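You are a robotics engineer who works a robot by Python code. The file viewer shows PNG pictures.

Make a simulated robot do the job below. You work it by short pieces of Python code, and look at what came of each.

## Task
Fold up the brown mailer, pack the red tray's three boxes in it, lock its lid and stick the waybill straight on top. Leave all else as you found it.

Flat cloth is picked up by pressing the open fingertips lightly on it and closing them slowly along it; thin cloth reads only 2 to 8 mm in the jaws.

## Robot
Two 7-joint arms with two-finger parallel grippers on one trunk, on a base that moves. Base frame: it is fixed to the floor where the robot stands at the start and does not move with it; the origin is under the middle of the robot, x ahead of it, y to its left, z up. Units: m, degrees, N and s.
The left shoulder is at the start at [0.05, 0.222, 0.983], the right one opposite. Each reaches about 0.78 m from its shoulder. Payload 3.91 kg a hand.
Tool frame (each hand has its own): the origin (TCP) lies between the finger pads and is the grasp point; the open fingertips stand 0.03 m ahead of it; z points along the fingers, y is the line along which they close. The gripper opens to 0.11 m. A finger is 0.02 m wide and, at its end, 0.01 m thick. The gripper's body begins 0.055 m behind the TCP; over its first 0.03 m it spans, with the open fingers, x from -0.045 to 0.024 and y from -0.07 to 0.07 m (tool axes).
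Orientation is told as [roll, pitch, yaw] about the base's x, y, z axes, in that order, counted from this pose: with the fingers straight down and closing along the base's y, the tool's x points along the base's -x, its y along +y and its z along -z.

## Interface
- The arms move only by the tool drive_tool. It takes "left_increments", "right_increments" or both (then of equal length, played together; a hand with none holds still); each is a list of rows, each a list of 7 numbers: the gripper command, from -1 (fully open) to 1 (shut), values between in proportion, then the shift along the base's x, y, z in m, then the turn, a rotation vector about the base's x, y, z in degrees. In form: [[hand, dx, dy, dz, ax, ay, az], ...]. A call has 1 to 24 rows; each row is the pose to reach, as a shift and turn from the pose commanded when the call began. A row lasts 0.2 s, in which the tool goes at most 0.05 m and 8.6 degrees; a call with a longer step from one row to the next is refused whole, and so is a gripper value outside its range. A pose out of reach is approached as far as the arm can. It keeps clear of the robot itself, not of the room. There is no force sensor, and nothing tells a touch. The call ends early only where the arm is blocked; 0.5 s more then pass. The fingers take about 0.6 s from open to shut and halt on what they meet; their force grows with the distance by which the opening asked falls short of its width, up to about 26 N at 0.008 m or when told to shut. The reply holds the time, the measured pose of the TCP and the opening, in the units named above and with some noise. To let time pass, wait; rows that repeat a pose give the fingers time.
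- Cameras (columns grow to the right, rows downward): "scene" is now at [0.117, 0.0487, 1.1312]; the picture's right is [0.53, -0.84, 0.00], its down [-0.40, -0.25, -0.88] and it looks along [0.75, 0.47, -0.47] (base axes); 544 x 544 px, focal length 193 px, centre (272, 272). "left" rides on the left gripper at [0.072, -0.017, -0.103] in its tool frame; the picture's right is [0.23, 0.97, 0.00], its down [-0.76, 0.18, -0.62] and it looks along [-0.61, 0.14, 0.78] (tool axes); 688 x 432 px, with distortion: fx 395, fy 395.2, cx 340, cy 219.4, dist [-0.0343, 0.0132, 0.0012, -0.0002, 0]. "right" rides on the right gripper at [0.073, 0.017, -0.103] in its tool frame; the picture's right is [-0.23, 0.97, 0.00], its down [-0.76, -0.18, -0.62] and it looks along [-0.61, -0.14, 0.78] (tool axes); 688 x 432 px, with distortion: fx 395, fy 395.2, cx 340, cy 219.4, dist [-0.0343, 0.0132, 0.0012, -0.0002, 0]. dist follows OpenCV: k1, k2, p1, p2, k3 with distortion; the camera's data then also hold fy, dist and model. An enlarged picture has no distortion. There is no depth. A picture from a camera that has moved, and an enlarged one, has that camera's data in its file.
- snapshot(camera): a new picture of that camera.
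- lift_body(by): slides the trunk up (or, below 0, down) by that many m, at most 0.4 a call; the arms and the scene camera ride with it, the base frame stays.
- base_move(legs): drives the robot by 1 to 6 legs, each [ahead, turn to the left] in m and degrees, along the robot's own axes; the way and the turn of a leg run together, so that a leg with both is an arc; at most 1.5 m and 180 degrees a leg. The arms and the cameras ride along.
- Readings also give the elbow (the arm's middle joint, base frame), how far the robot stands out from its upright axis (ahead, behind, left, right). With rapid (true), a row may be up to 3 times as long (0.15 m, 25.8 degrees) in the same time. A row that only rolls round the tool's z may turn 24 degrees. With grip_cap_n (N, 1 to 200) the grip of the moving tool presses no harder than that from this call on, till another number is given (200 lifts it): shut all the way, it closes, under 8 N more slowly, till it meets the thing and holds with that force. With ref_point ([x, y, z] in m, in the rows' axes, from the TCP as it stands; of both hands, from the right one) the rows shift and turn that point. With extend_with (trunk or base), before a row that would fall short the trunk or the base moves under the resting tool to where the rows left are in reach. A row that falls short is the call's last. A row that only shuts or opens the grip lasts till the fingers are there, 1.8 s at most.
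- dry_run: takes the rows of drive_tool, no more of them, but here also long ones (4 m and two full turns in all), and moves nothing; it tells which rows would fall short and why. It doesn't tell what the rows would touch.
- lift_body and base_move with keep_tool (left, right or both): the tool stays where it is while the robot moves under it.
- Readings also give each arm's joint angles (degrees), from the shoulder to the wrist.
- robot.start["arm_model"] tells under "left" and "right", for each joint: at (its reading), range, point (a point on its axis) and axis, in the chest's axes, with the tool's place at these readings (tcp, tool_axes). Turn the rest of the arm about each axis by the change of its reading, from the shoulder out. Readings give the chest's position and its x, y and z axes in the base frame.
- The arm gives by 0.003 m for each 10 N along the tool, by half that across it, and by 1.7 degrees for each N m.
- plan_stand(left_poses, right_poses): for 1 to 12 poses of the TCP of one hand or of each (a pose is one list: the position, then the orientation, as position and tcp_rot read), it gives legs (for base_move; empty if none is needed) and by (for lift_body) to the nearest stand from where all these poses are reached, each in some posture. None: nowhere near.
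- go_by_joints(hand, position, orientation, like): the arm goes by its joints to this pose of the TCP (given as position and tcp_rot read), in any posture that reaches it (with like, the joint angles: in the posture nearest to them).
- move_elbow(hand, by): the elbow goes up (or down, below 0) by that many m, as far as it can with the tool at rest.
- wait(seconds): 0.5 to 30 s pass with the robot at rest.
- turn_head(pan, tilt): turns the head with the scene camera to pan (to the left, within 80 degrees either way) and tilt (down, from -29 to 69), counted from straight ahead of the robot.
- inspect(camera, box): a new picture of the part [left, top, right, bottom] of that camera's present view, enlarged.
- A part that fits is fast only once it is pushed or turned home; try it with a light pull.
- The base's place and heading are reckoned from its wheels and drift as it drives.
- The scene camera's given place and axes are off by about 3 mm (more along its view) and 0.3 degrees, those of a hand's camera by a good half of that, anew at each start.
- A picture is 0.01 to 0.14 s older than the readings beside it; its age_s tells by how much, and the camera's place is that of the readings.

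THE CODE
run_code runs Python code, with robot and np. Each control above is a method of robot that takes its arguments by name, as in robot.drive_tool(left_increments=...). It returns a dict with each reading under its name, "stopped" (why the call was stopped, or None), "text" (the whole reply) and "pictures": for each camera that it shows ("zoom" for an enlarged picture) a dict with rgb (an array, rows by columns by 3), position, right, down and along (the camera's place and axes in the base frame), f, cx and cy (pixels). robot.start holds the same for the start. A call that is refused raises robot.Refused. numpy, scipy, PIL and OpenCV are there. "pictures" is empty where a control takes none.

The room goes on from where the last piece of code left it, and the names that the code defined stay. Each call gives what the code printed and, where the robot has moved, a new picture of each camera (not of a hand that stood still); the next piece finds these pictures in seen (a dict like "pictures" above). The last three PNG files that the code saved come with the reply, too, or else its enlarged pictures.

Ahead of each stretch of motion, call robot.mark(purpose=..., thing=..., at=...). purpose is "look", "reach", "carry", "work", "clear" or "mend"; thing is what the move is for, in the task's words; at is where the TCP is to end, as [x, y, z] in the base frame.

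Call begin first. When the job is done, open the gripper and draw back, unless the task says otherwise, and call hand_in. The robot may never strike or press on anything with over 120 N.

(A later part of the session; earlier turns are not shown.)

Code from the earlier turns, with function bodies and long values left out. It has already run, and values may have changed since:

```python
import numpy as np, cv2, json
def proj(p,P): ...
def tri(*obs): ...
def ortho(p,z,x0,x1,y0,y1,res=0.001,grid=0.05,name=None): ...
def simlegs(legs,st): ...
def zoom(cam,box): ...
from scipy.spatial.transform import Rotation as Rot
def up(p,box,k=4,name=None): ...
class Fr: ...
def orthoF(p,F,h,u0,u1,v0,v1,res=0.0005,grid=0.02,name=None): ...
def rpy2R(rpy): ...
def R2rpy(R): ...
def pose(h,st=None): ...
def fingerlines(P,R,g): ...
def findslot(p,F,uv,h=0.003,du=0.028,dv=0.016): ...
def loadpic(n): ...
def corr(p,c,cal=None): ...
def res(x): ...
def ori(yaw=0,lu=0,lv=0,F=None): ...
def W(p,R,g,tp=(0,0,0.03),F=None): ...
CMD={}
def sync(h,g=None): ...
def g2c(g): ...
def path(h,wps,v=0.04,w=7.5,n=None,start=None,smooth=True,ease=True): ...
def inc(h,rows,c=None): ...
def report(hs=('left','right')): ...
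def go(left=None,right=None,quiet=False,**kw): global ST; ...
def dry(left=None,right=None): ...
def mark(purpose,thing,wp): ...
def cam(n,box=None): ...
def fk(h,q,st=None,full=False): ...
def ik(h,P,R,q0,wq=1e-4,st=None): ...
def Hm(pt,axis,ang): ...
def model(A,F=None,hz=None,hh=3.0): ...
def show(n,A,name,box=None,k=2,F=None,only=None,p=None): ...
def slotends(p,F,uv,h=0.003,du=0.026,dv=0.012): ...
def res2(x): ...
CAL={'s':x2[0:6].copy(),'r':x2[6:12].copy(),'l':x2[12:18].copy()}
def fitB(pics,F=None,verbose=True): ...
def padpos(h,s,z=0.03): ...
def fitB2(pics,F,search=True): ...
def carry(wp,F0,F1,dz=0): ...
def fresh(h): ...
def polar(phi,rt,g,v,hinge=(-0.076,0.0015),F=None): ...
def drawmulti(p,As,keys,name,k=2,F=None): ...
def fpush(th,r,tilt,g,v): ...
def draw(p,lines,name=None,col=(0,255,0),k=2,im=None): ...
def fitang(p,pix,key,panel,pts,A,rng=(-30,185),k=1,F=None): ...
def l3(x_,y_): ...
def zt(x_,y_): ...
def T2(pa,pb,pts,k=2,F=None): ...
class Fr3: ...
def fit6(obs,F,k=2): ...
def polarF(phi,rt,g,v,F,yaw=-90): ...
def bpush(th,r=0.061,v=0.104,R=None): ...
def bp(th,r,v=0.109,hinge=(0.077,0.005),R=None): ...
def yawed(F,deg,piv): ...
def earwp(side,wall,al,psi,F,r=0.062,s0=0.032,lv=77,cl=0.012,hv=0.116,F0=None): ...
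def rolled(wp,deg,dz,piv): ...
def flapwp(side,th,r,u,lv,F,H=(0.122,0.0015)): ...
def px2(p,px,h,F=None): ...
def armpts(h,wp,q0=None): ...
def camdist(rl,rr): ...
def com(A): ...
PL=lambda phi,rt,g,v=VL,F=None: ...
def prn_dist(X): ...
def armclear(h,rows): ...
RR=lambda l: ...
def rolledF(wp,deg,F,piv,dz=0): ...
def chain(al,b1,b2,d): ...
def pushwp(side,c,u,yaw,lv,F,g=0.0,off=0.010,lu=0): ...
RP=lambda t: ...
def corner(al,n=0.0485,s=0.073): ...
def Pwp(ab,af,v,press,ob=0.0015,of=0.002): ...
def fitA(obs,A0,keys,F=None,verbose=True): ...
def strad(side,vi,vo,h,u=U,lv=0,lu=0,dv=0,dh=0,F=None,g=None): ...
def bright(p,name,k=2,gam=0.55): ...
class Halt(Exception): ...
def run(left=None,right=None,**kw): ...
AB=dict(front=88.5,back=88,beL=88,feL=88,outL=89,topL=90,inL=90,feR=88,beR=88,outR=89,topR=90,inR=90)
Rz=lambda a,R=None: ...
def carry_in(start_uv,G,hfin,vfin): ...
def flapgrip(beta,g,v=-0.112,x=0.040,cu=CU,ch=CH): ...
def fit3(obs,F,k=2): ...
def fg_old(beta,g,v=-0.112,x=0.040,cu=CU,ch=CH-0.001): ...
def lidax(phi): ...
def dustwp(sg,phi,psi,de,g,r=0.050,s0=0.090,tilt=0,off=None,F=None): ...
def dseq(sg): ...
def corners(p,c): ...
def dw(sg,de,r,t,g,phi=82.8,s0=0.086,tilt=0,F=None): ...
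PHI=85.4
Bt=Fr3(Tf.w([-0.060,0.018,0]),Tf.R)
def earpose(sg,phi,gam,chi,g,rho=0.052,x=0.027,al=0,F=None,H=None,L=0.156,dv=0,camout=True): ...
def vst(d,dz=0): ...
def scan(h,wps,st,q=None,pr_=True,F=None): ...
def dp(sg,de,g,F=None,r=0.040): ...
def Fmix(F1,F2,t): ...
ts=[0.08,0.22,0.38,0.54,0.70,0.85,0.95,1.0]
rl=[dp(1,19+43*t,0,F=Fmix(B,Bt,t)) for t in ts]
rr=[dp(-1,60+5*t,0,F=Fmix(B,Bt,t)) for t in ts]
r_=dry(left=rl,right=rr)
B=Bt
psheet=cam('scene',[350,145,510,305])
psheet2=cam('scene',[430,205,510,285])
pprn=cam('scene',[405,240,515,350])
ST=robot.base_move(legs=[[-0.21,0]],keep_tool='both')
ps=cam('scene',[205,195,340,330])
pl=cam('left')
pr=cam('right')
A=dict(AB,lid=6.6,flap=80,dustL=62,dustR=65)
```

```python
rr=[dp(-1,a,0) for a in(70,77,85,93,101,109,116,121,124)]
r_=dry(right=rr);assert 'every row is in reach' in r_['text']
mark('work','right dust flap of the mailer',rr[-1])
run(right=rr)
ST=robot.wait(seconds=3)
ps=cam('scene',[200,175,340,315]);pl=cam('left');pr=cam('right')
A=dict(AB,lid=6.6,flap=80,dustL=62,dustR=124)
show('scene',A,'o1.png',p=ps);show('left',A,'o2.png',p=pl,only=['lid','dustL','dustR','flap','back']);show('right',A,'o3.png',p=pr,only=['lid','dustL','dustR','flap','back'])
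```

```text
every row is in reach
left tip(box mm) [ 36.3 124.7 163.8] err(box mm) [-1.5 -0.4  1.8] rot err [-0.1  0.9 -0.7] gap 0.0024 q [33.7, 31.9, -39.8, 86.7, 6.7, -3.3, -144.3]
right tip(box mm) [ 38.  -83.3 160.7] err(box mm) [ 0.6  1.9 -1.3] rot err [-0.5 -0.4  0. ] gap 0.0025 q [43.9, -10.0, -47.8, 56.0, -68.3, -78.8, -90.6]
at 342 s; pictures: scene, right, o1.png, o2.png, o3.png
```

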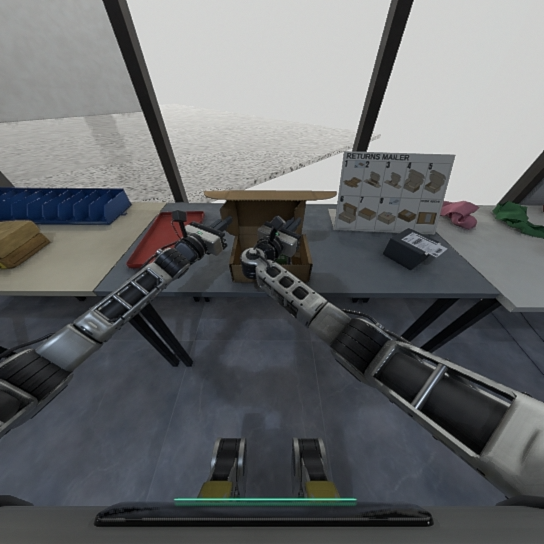

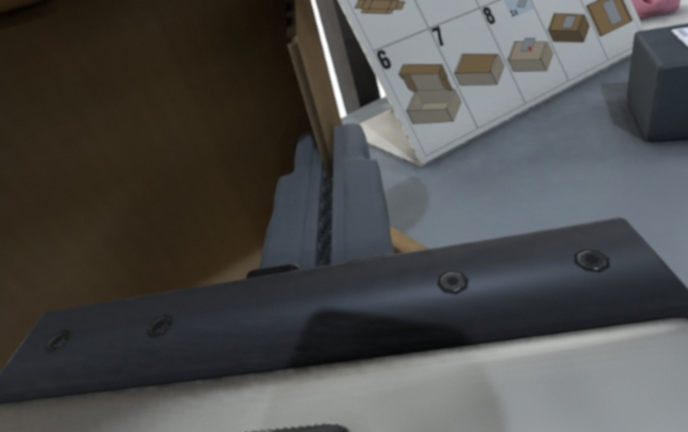

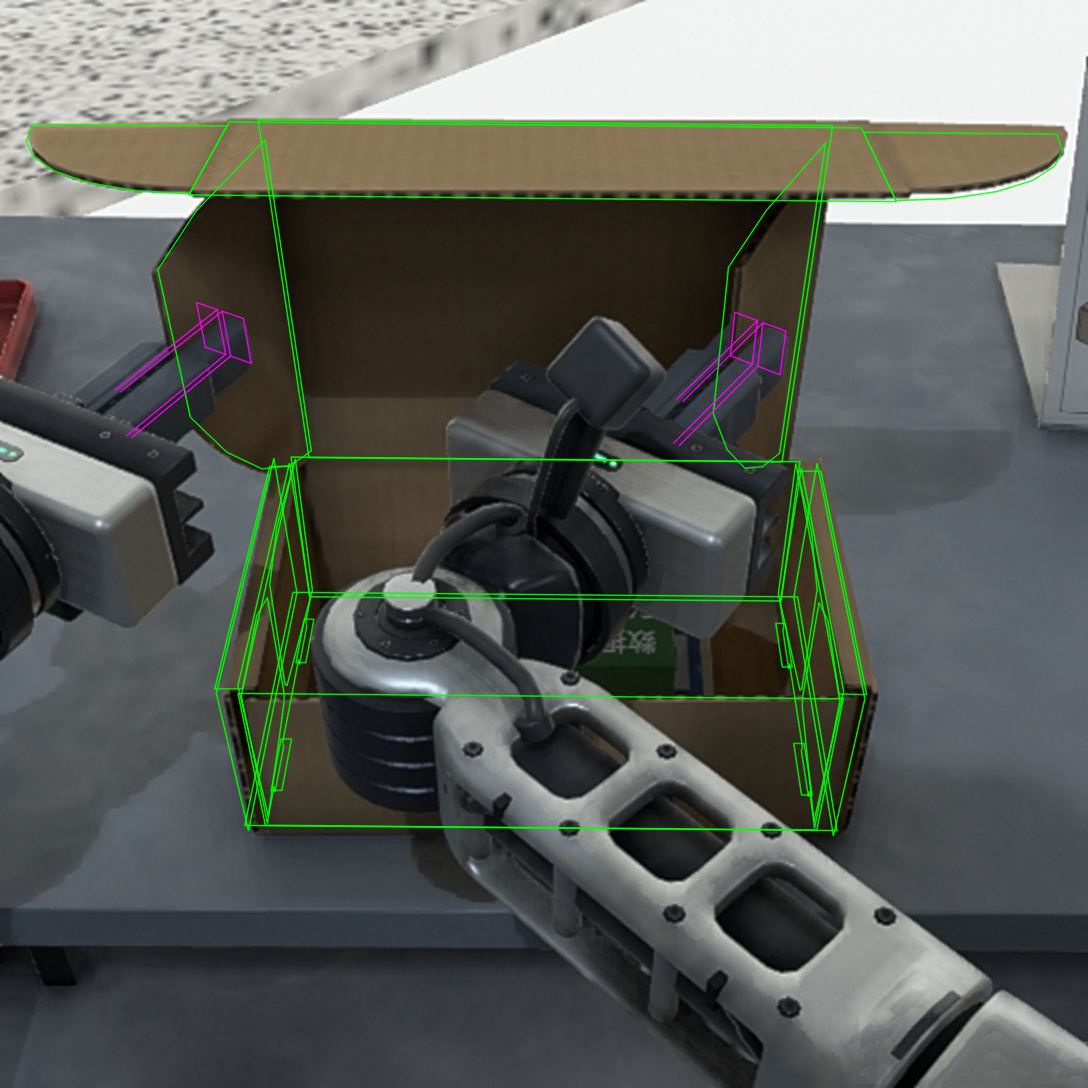

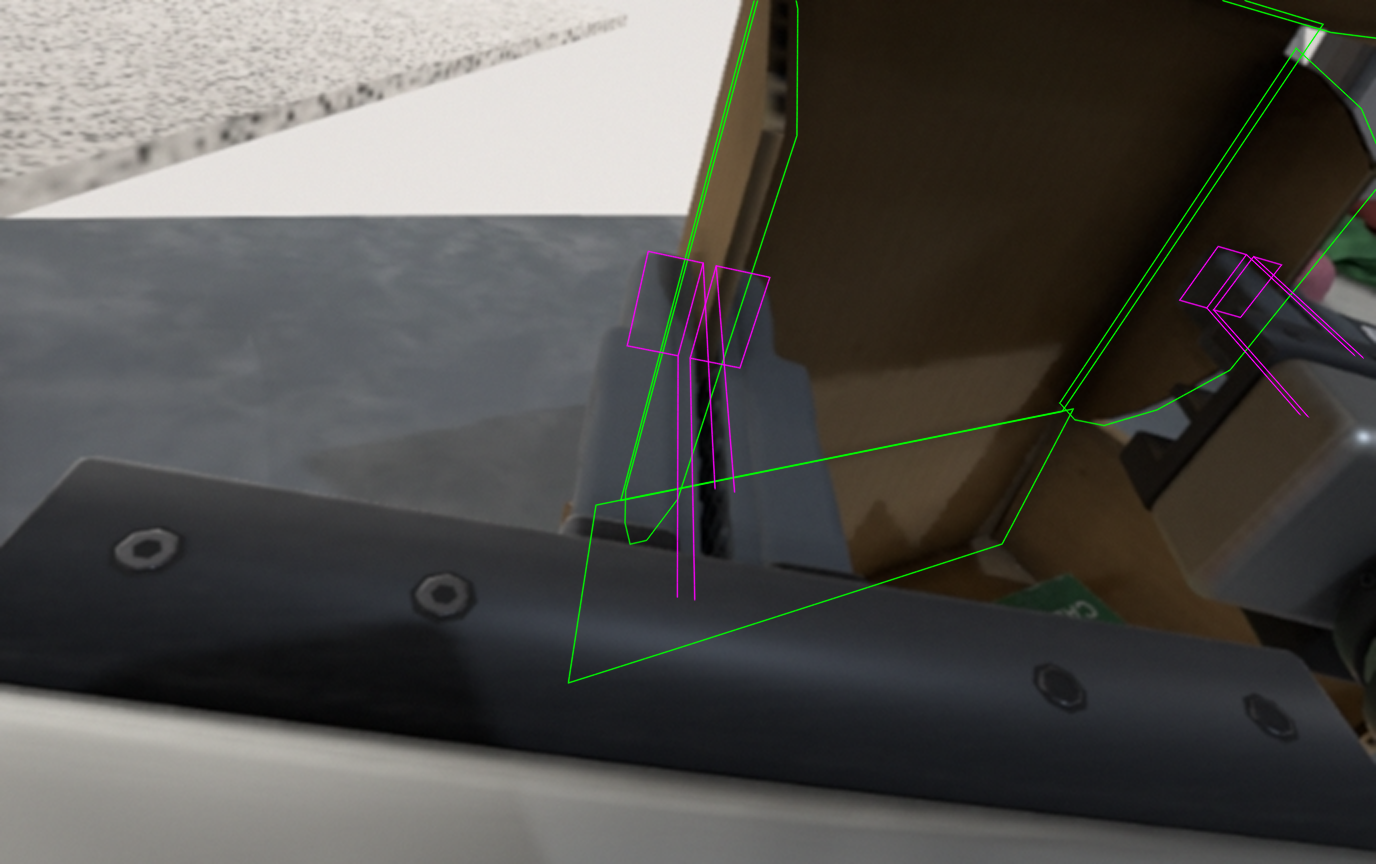

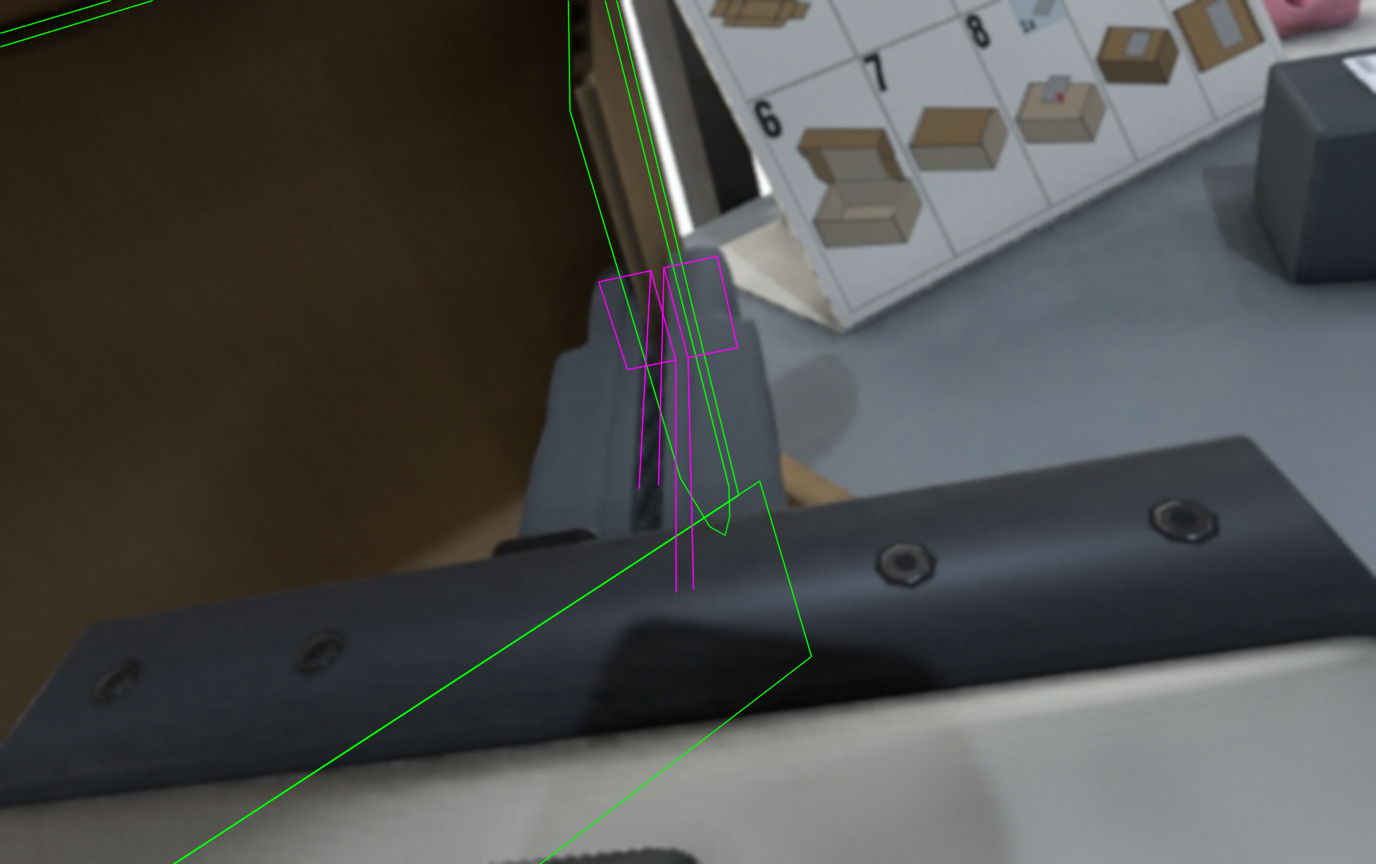

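```python
def segd(a0,a1,b0,b1):
    A_=np.linspace(a0,a1,25);B_=np.linspace(b0,b1,25);return np.linalg.norm(A_[:,None]-B_[None],axis=2).min()
def armgap(rl,rr):
    ql=np.array(ST['left_joint angles']);qr=np.array(ST['right_joint angles']);out=[]
    for i in range(max(len(rl),len(rr))):
        a=rl[min(i,len(rl)-1)];b=rr[min(i,len(rr)-1)]
        ql=ik('left',a[0],a[1],ql)[0];qr=ik('right',b[0],b[1],qr)[0]
        Pl,Rl,pl_=fk('left',ql,full=True);Pr,Rr,pr_=fk('right',qr,full=True)
        SL=[(pl_[3],pl_[5]),(pl_[5],Pl-Rl[:,2]*0.06)];SR=[(pr_[3],pr_[5]),(pr_[5],Pr-Rr[:,2]*0.06)]
        out.append(round(min(segd(*s,*t) for s in SL for t in SR)*1000))
    print(out,ql.round(0),qr.round(0))
wE=earpose(-1,PHI,-6,0,0.030,x=0.085)
a=[dp(-1,x_,0) for x_ in(119,112,104,96,89)]+[dp(-1,85,0.016,r=0.040),dp(-1,84,0.030,r=0.046),dp(-1,84,0.030,r=0.066)]
w1=dp(-1,85,0.030,r=0.098)
wm=earpose(-1,PHI,-3,-45,0.030,x=0.105);wm=(B.w([-0.038,-0.150,0.205])-wm[1][:,2]*0.03,wm[1],0.03)
rr=a+path('right',[w1,wm,wE],start=a[-1],v=0.035,w=8)
rl=[CMD['left']]*10+[dp(1,x_,0) for x_ in(66,72,79,86,93,100,107,113,119,123,125)]
print(len(rr),len(rl));armgap(rl,rr)
print([(B.l(r_[0]+r_[1][:,2]*0.03)*1000).round(0).astype(int).tolist() for r_ in rr[7:]])
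r_=dry(left=rl,right=rr)
```

```text
21 21
[186, 213, 240, 262, 278, 287, 290, 295, 301, 303, 298, 291, 282, 269, 252, 228, 205, 188, 173, 167, 167] [ 36. -22. -22.  56. -95. -64. -93.] [ 23.  12. -20. 117. -14. -57. -62.]
[[5, -114, 159], [-27, -116, 156], [-32, -119, 159], [-35, -124, 166], [-37, -131, 175], [-38, -138, 186], [-38, -144, 196], [-38, -150, 205], [-37, -154, 212], [-35, -158, 219], [-33, -162, 225], [-29, -165, 231], [-25, -168, 237], [-20, -171, 243]]
every row is in reach
at 342 s; pictures: scene
```

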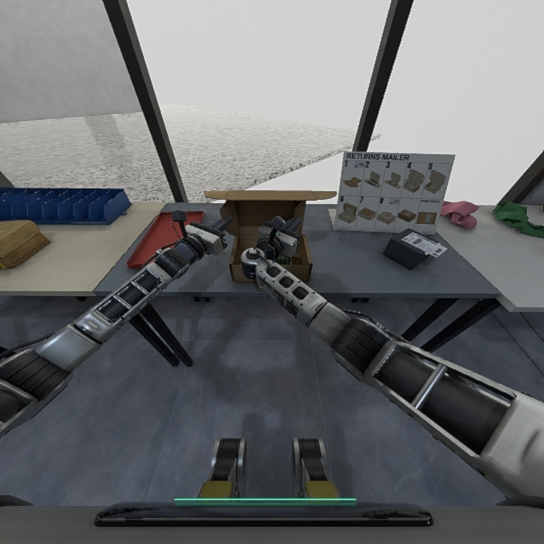

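```python
mark('work','left dust flap of the mailer',rl[-1])
run(left=rl,right=rr)
ST=robot.wait(seconds=3)
ps=cam('scene',[200,175,340,315]);pl=cam('left');pr=cam('right')
A=dict(AB,lid=6.6,flap=80,dustL=125,dustR=76)
show('scene',A,'o1.png',p=ps);show('left',A,'o2.png',p=pl,only=['lid','dustL','dustR','flap','back']);show('right',A,'o3.png',p=pr)
```

```text
left tip(box mm) [ 39.3  83.9 163.8] err(box mm) [-1.2  0.3  1.4] rot err [-0.   0.4 -0.3] gap 0.0024 q [46.7, -7.7, -53.0, 57.0, -61.1, -81.8, -90.5]
right tip(box mm) [ -18.8 -170.5  241.6] err(box mm) [ 0.8  0.2 -1.3] rot err [ 0.2  0.1 -0.3] gap 0.0305 q [23.3, 11.6, -19.3, 117.0, -14.0, -57.3, -62.4]
at 351 s; pictures: scene, right, left, o1.png, o2.png, o3.png
```

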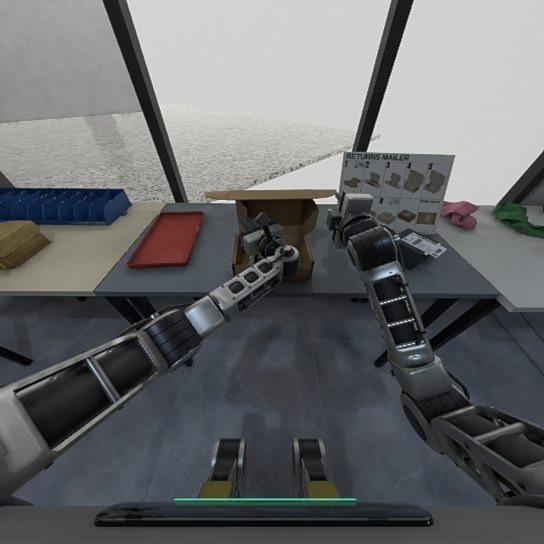

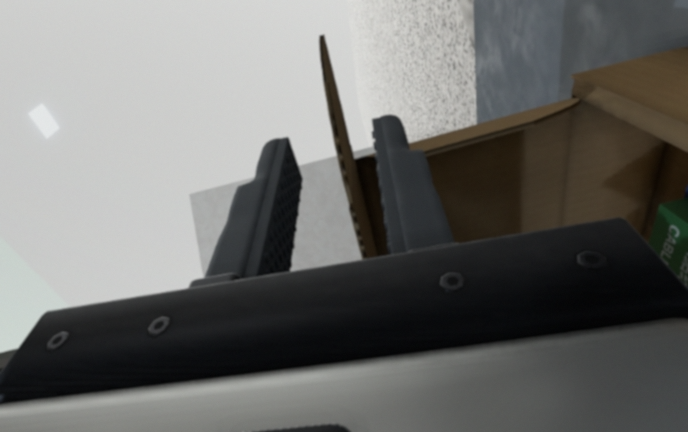

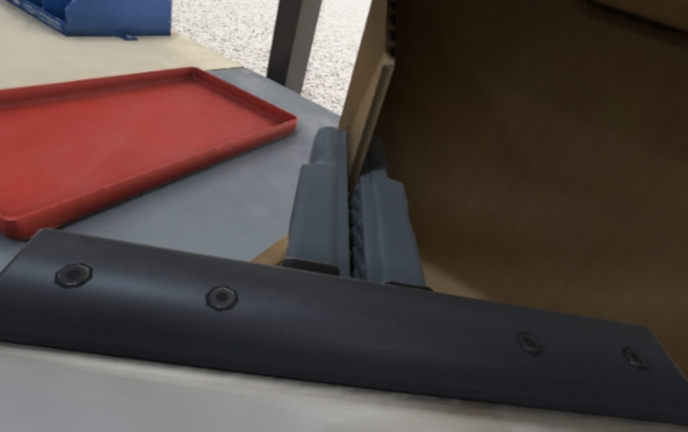

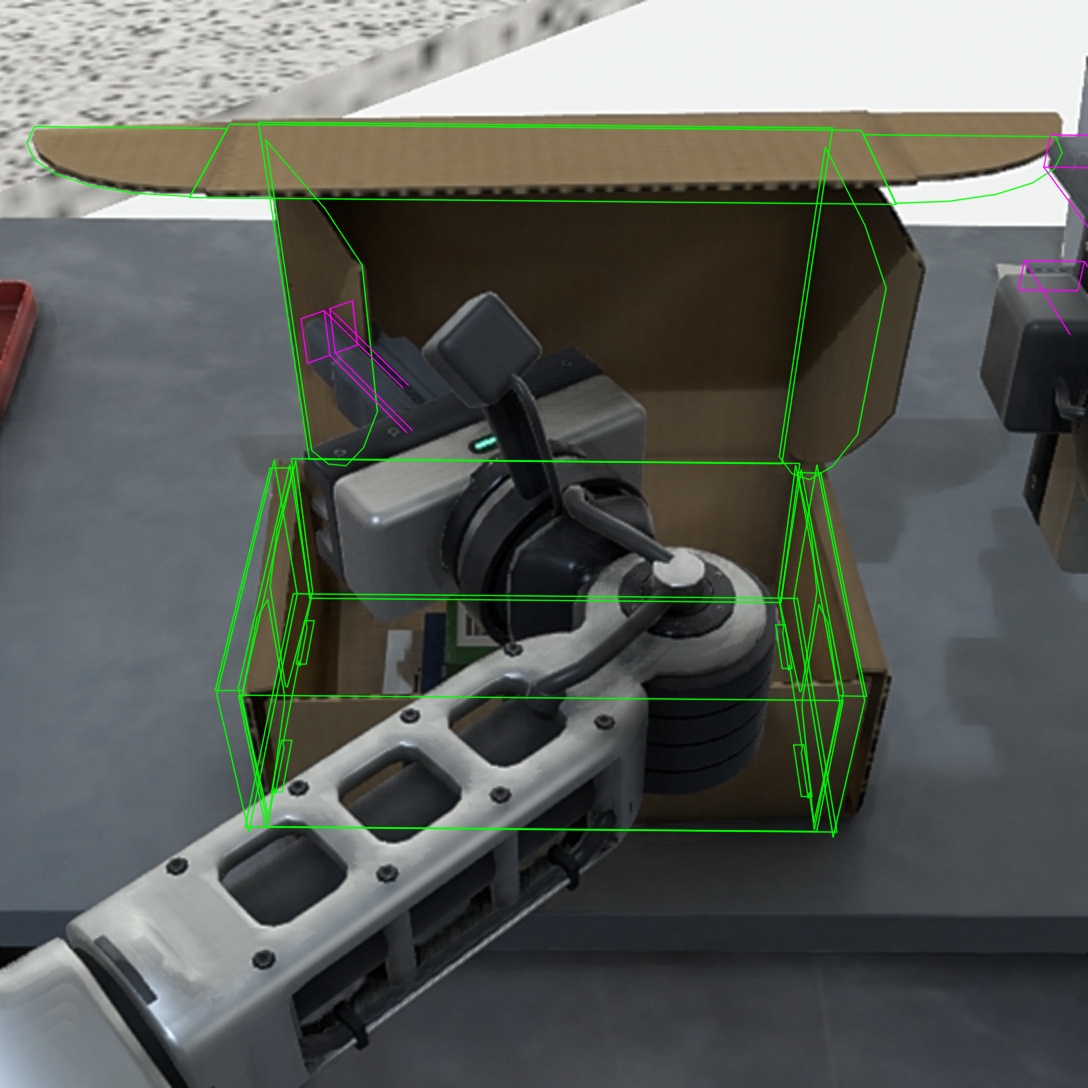

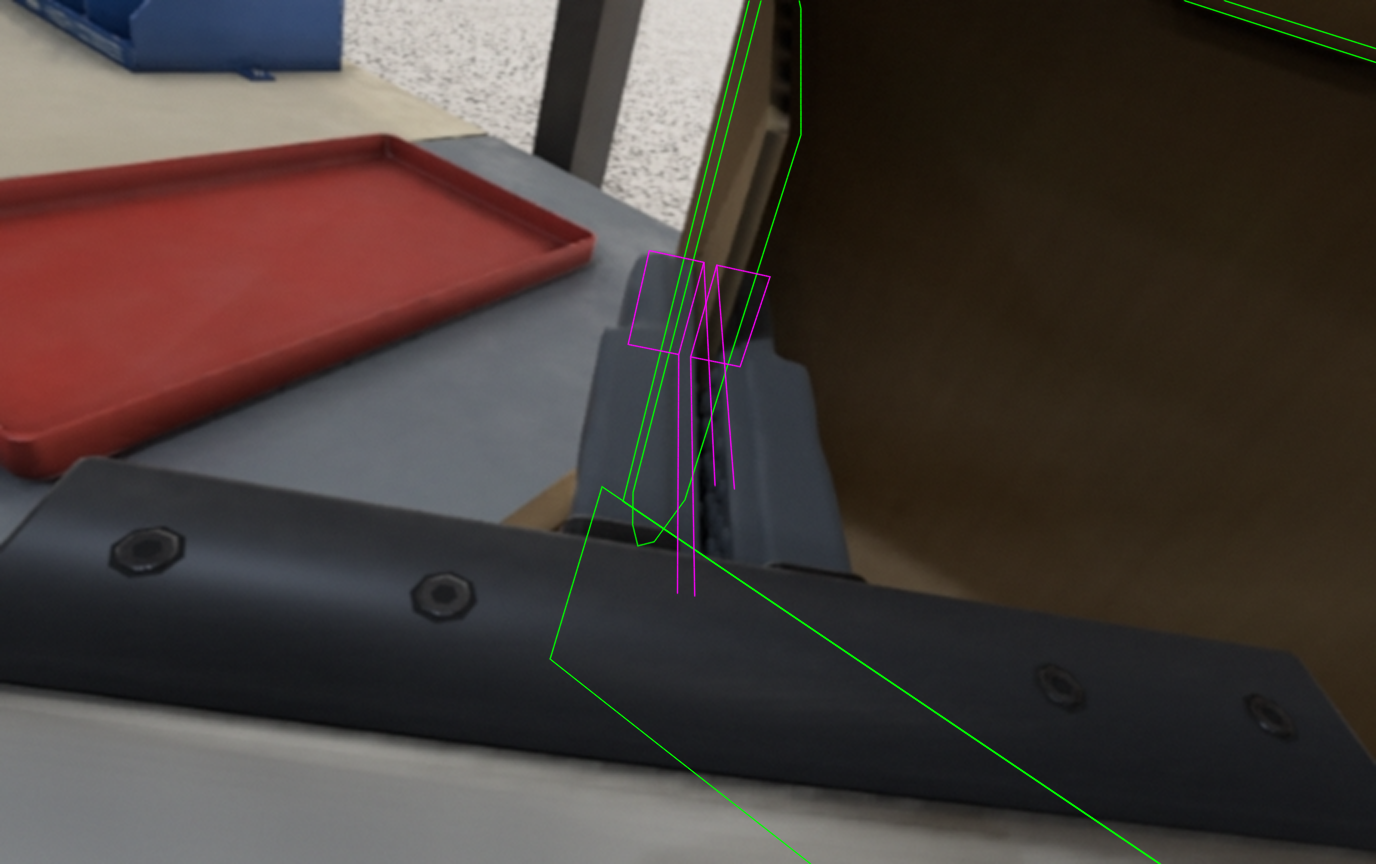

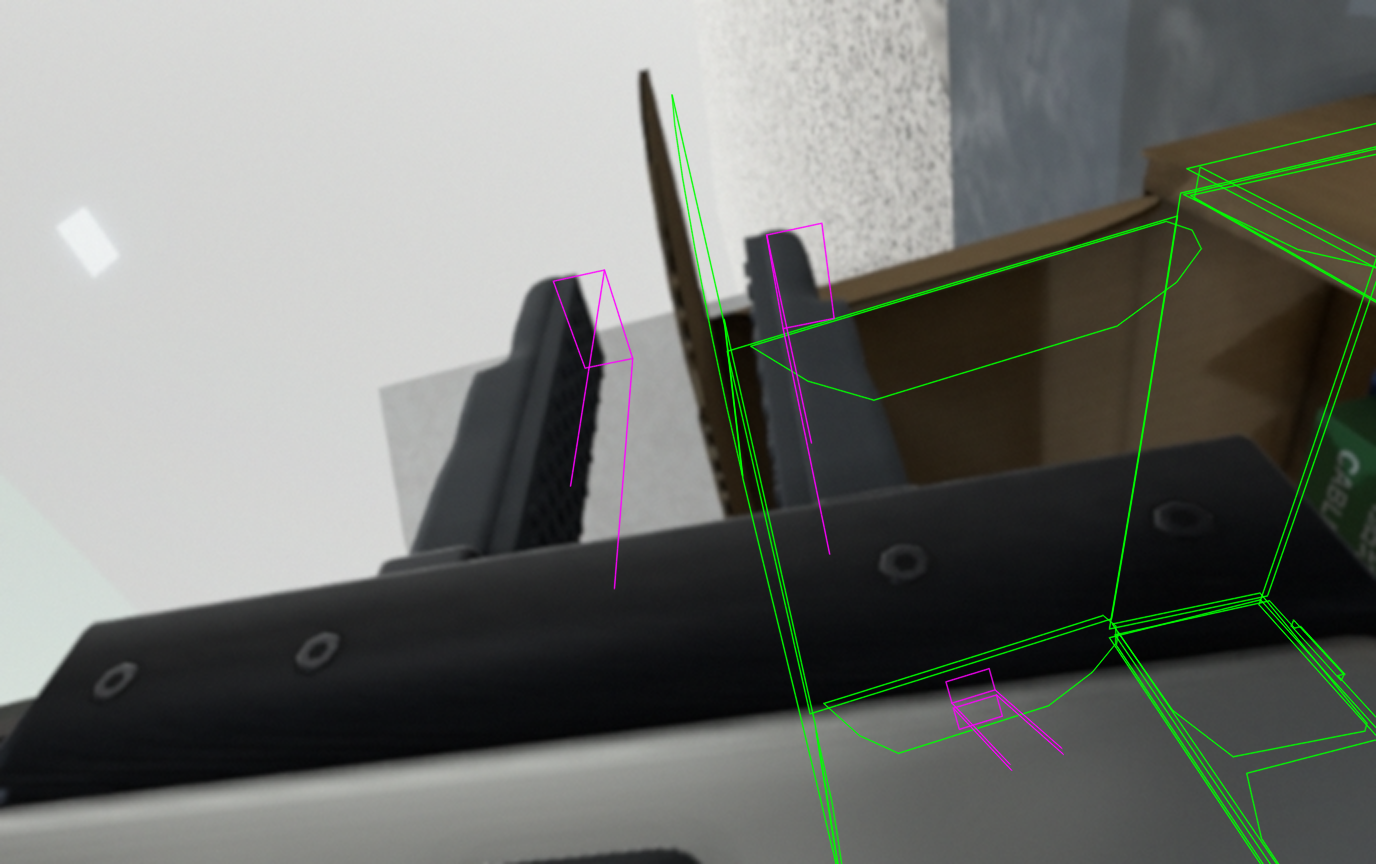

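```python
obs=corners(ps,[(245,697),(889,675),None,None,None,(862,806)])+[(pr,(77.5,-124,78.5),(1145,150))]
G=fit3(obs,B)
A=dict(AB,lid=6,flap=80,dustL=120,dustR=70)
A=fitA([(ps,'flap',(387,117,0),(207,189)),(ps,'flap',(387,-117,0),(917,180)),(ps,'flap',(310,117,0),(228,121)),(ps,'flap',(310,-117,0),(866,111)),(ps,'dustR',(285,-175,1.5),(923,263)),(ps,'dustL',(285,175,1.5),(360,266)),(pr,'lockR',(315,-188,1.5),(644,71))],A,['lid','flap','dustL','dustR'],F=G)
show('scene',A,'o1.png',p=ps,F=G);show('right',A,'o3.png',p=pr,F=G)
```

```text
[-1.3  0.3  1.2 -3.1 -0.6 -0.9  3.3 -0.2]
origin [ 8.2 -5.1  0. ] yaw 4.76
{'lid': 7.7, 'flap': 78.4, 'dustL': 122.0, 'dustR': 66.3} [-0.6  1.5 -3.4 -2.1 -0.4  0.2 -4.6 -2.  -0.  -0.   0.9  2.5  5.   2.4]
at 351 s; pictures: o1.png, o3.png
```

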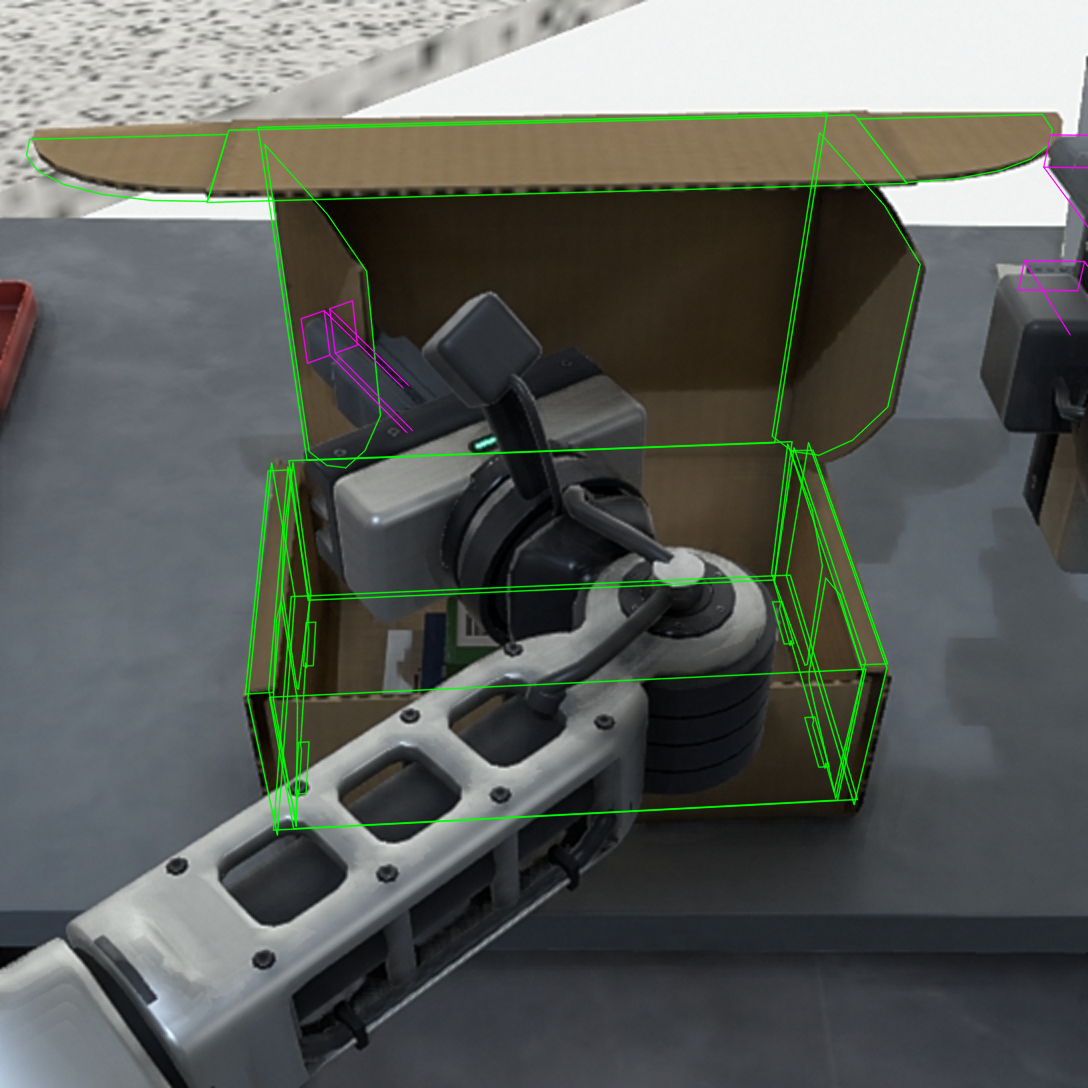

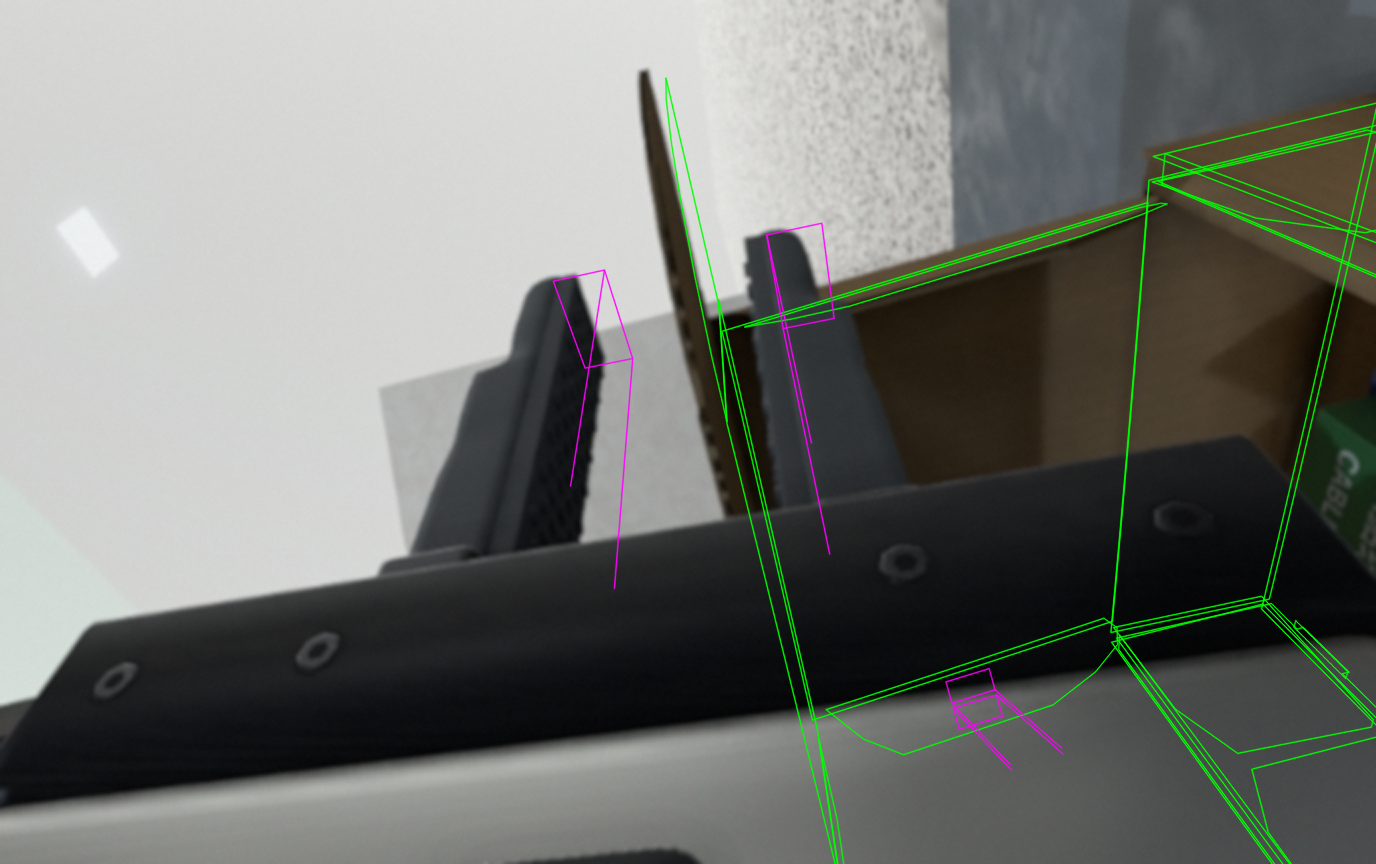

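```python
def rawcam(n,N=12):
    Ps=[];Rs=[];S=[]
    for i in range(N):
        r_=robot.snapshot(camera=n);p=r_['pictures'][n];S.append(r_)
        A_=np.stack([p['right'],p['down'],p['along']],1);u_,_,vt=np.linalg.svd(A_);Ps.append(p['position']);Rs.append(u_@vt)
    Ps=np.array(Ps);Rm=Rot.from_matrix(Rs).mean()
    print(n,'pos sd mm',(Ps.std(0)*1000).round(2),'rot sd',np.degrees((Rot.from_matrix(Rs)*Rm.inv()).as_rotvec()).std(0).round(2))
    return Ps.mean(0),Rm.as_matrix(),S
for n in('right','left','scene'):
    Pm,Rm,S=rawcam(n)
print(S[0].keys());print(S[0]['text'])
print(CAL)
```

```text
right pos sd mm [0. 0. 0.] rot sd [0. 0. 0.]
left pos sd mm [0. 0. 0.] rot sd [0. 0. 0.]
scene pos sd mm [0. 0. 0.] rot sd [0. 0. 0.]
dict_keys(['stopped', 'text', 'taken', 'pictures'])
taken
{'s': array([ 0.0027,  0.    ,  0.004 ,  0.0001,  0.0059, -0.0052]), 'r': array([-0.0002,  0.0013,  0.    ,  0.0013,  0.0045,  0.0023]), 'l': array([-0.0027, -0.0004,  0.0031,  0.0005, -0.0008,  0.0005])}
at 351 s; pictures: none, as the robot has not moved
```

```python
def camrel(h,p=None,st=None):
    p=p or robot.snapshot(camera=h)['pictures'][h];st=st or ST
    A_=np.stack([p['right'],p['down'],p['along']],1);out=[]
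    for nm,(P,R) in(('read',pose(h,st)),('fk',fk(h,st[h+'_joint angles'],st)),('cmd',CMD[h][:2])):
        print(h,nm,((np.array(p['position'])-P)@R*1000).round(1),(R.T@A_).T.round(3).tolist())
for h in('left','right'): camrel(h)
p=robot.snapshot(camera='right')['pictures']['right'];print({k:v for k,v in p.items() if k!='rgb'})
```

```text
left read [  72.7  -17.3 -103.2] [[0.228, 0.974, 0.0], [-0.762, 0.179, -0.623], [-0.606, 0.142, 0.782]]
left fk [  71.9  -17.5 -104.9] [[0.228, 0.974, 0.0], [-0.761, 0.179, -0.623], [-0.607, 0.142, 0.782]]
left cmd [  75.2  -18.8 -102.9] [[0.224, 0.975, -0.006], [-0.757, 0.17, -0.631], [-0.614, 0.146, 0.775]]
right read [  72.9   13.5 -103.5] [[-0.226, 0.974, 0.0], [-0.761, -0.177, -0.625], [-0.608, -0.142, 0.781]]
right fk [  73.8   15.8 -104.4] [[-0.226, 0.974, -0.0], [-0.762, -0.177, -0.624], [-0.607, -0.141, 0.782]]
right cmd [  72.1   14.8 -103.1] [[-0.227, 0.974, 0.0], [-0.765, -0.178, -0.619], [-0.603, -0.141, 0.785]]
{'position': array([0.4222, 0.0125, 1.0425]), 'right': array([-0.0823,  0.2349, -0.9686]), 'down': array([-0.5309,  0.8121,  0.2421]), 'along': array([0.8434, 0.5341, 0.058 ]), 'f': 395.0, 'cx': 340.0, 'cy': 219.4, 'fy': 395.2, 'dist': array([-0.0343,  0.0132,  0.0012, -0.0002,  0.    ]), 'model': 'radial', 'age_s': 0.036}
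at 351 s; pictures: none, as the robot has not moved
```

```python
DS=np.array([(3,0),(6,16),(17,34),(39,53),(67,69),(131,69),(141,44),(148,0)],np.float32)
def sd_poly(pts): return np.array([cv2.pointPolygonTest(DS.reshape(-1,1,2),(float(a),float(b)),True) for a,b in pts])
def fingerpts(x,rho,al=0):
    # inner finger, coordinates (x along flap, radial, inward thickness)
    P=[]
    for L0,L1,w,th in((0,26,10,10),(26,60,11,15)):
        for l in np.linspace(L0,L1,10):
            for ww in np.linspace(-w,w,7):
                for t in(th+1.5,th/2):
                    a=np.radians(al);P.append((x+l*np.cos(a)+ww*np.sin(a),rho-l*np.sin(a)+ww*np.cos(a),t))
    return np.array(P)
EP=np.array([(5+r*np.sin(a),r*np.cos(a),1.5) for r in np.linspace(2,71,30) for a in np.linspace(0,np.pi/2,25)])
def lidco(Q,beta,chi):
    b=np.radians(beta);c=np.radians(chi)
    v=117+Q[:,1]*np.cos(c)-Q[:,2]*np.sin(c);d=Q[:,1]*np.sin(c)+Q[:,2]*np.cos(c)
    return np.stack([156+Q[:,0]*np.cos(b)-d*np.sin(b),Q[:,0]*np.sin(b)+d*np.cos(b),v],1)
def dustco(X,psi):
    p=np.radians(psi);dv=X[:,2]-106
    return X[:,0],dv*np.cos(p)+X[:,1]*np.sin(p),dv*np.sin(p)-X[:,1]*np.cos(p)
def simroll(beta,psi0,x,rho,al=0):
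    Fp=fingerpts(x,rho,al);psi=psi0;log=[]
    for chi in np.arange(0,91,1.0):
        for nm,Q in(('finger',Fp),('ear',EP)):
            while True:
                s,a,t=dustco(lidco(Q,beta,chi),psi);k=np.where((t<1.5)&(t>-14)&(a>0)&(a<70)&(s<149))[0]
                if len(k)==0: break
                sd=sd_poly(np.c_[s[k],a[k]]);k2=k[sd>0]
                if len(k2)==0: break
                i=k2[np.argmin(t[k2])]
                s2,a2,t2=dustco(lidco(Q[[i]],beta,chi+0.5),psi);vel=np.array([s2[0]-s[i],a2[0]-a[i],t2[0]-t[i]]);vel/=np.linalg.norm(vel)
                if not log or log[-1][0]!=nm or chi-log[-1][1]>=15: log.append((nm,chi,round(psi),'s,a,t',round(s[i]),round(a[i]),round(t[i],1),'offnormal',round(np.degrees(np.arccos(-vel[2])))))
                psi+=0.5
    print('beta',beta,'psi0',psi0,'x',x,'rho',rho,'al',al,'-> psi',psi)
    for l in log[:4]: print('    ',l)
for beta in(79,88):
  for psi0 in(58,65):
    simroll(beta,psi0,25,52)
simroll(88,62,22,57);simroll(79,62,22,57)
```

```text
beta 79 psi0 58 x 25 rho 52 al 0 -> psi 97.0
     ('finger', np.float64(32.0), 58, 's,a,t', 131, 68, np.float64(1.3), 'offnormal', 42)
     ('finger', np.float64(47.0), 68, 's,a,t', 126, 67, np.float64(1.3), 'offnormal', 27)
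     ('finger', np.float64(62.0), 78, 's,a,t', 124, 68, np.float64(1.1), 'offnormal', 13)
     ('finger', np.float64(77.0), 88, 's,a,t', 124, 66, np.float64(1.3), 'offnormal', 10)
beta 79 psi0 65 x 25 rho 52 al 0 -> psi 97.0
     ('finger', np.float64(43.0), 65, 's,a,t', 127, 68, np.float64(1.0), 'offnormal', 31)
     ('finger', np.float64(58.0), 75, 's,a,t', 124, 68, np.float64(1.1), 'offnormal', 16)
     ('finger', np.float64(73.0), 84, 's,a,t', 124, 66, np.float64(0.9), 'offnormal', 8)
     ('finger', np.float64(88.0), 95, 's,a,t', 125, 58, np.float64(1.0), 'offnormal', 20)
beta 88 psi0 58 x 25 rho 52 al 0 -> psi 98.0
     ('finger', np.float64(33.0), 58, 's,a,t', 122, 67, np.float64(1.2), 'offnormal', 45)
     ('finger', np.float64(48.0), 68, 's,a,t', 117, 69, np.float64(-0.2), 'offnormal', 29)
     ('finger', np.float64(63.0), 78, 's,a,t', 114, 66, np.float64(1.3), 'offnormal', 13)
     ('finger', np.float64(78.0), 88, 's,a,t', 115, 68, np.float64(1.0), 'offnormal', 10)
beta 88 psi0 65 x 25 rho 52 al 0 -> psi 98.0
     ('finger', np.float64(44.0), 65, 's,a,t', 118, 67, np.float64(1.0), 'offnormal', 33)
     ('finger', np.float64(59.0), 75, 's,a,t', 115, 66, np.float64(0.8), 'offnormal', 17)
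     ('finger', np.float64(74.0), 86, 's,a,t', 114, 68, np.float64(1.1), 'offnormal', 8)
     ('finger', np.float64(89.0), 96, 's,a,t', 117, 53, np.float64(1.2), 'offnormal', 22)
beta 88 psi0 62 x 22 rho 57 al 0 -> psi 98.5
     ('finger', np.float64(45.0), 62, 's,a,t', 114, 69, np.float64(-0.4), 'offnormal', 36)
     ('finger', np.float64(60.0), 74, 's,a,t', 110, 68, np.float64(1.1), 'offnormal', 19)
     ('finger', np.float64(75.0), 85, 's,a,t', 110, 69, np.float64(1.0), 'offnormal', 7)
     ('finger', np.float64(90.0), 98, 's,a,t', 112, 50, np.float64(1.0), 'offnormal', 21)
beta 79 psi0 62 x 22 rho 57 al 0 -> psi 97.5
     ('finger', np.float64(44.0), 62, 's,a,t', 123, 68, np.float64(1.0), 'offnormal', 34)
     ('finger', np.float64(59.0), 73, 's,a,t', 120, 67, np.float64(1.0), 'offnormal', 18)
     ('finger', np.float64(74.0), 84, 's,a,t', 119, 68, np.float64(0.7), 'offnormal', 8)
     ('finger', np.float64(89.0), 96, 's,a,t', 120, 56, np.float64(0.7), 'offnormal', 19)
at 351 s; pictures: none, as the robot has not moved
```

```python
Gm=Fmix(B,G,0.8)
wE=earpose(1,84.5,-6,0,0.030,x=0.088,rho=0.055,F=Gm)
a=[dp(1,x_,0) for x_ in(120,113,105,97,89,82)]+[dp(1,78,0.016,r=0.040),dp(1,77,0.034,r=0.046),dp(1,77,0.034,r=0.068)]
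w1=dp(1,79,0.032,r=0.100)
wm=earpose(1,84.5,-3,-45,0.030,x=0.105,F=Gm);wm=(B.w([-0.042,0.155,0.205])-wm[1][:,2]*0.03,wm[1],0.03)
rl=a+path('left',[w1,wm,wE],start=a[-1],v=0.035,w=8.2)
print(len(rl));armgap(rl,[CMD['right']])
r_=dry(left=rl);assert 'every row is in reach' in r_['text']
mark('reach','left lock ear of the mailer',wE)
run(left=rl)
ps=cam('scene',[200,175,340,315]);pl=cam('left');pr=cam('right')
A=dict(AB,lid=7,flap=78.5,dustL=66,dustR=66)
show('scene',A,'o1.png',p=ps,F=G);show('left',A,'o2.png',p=pl,F=G);show('right',A,'o3.png',p=pr,F=G)
```

```text
22
[183, 208, 239, 271, 298, 316, 324, 327, 329, 330, 330, 329, 328, 326, 323, 317, 316, 317, 318, 319, 321, 323] [ 26.  17. -26. 118. -19. -62. -52.] [ 23.  12. -19. 117. -14. -57. -63.]
every row is in reach
left tip(box mm) [-29.1 166.9 246.9] err(box mm) [-1.8  0.5  2.8] rot err [-0.7 -0.3 -0.3] gap 0.0303 q [25.7, 16.4, -25.4, 118.6, -18.4, -62.3, -52.9]
right tip(box mm) [ -18.9 -170.8  241.4] err(box mm) [ 0.7  0.  -1.5] rot err [ 0.   0.1 -0.4] gap 0.0305 q [23.5, 11.7, -19.4, 117.0, -14.0, -57.5, -62.6]
at 356 s; pictures: scene, left, o1.png, o2.png, o3.png
```

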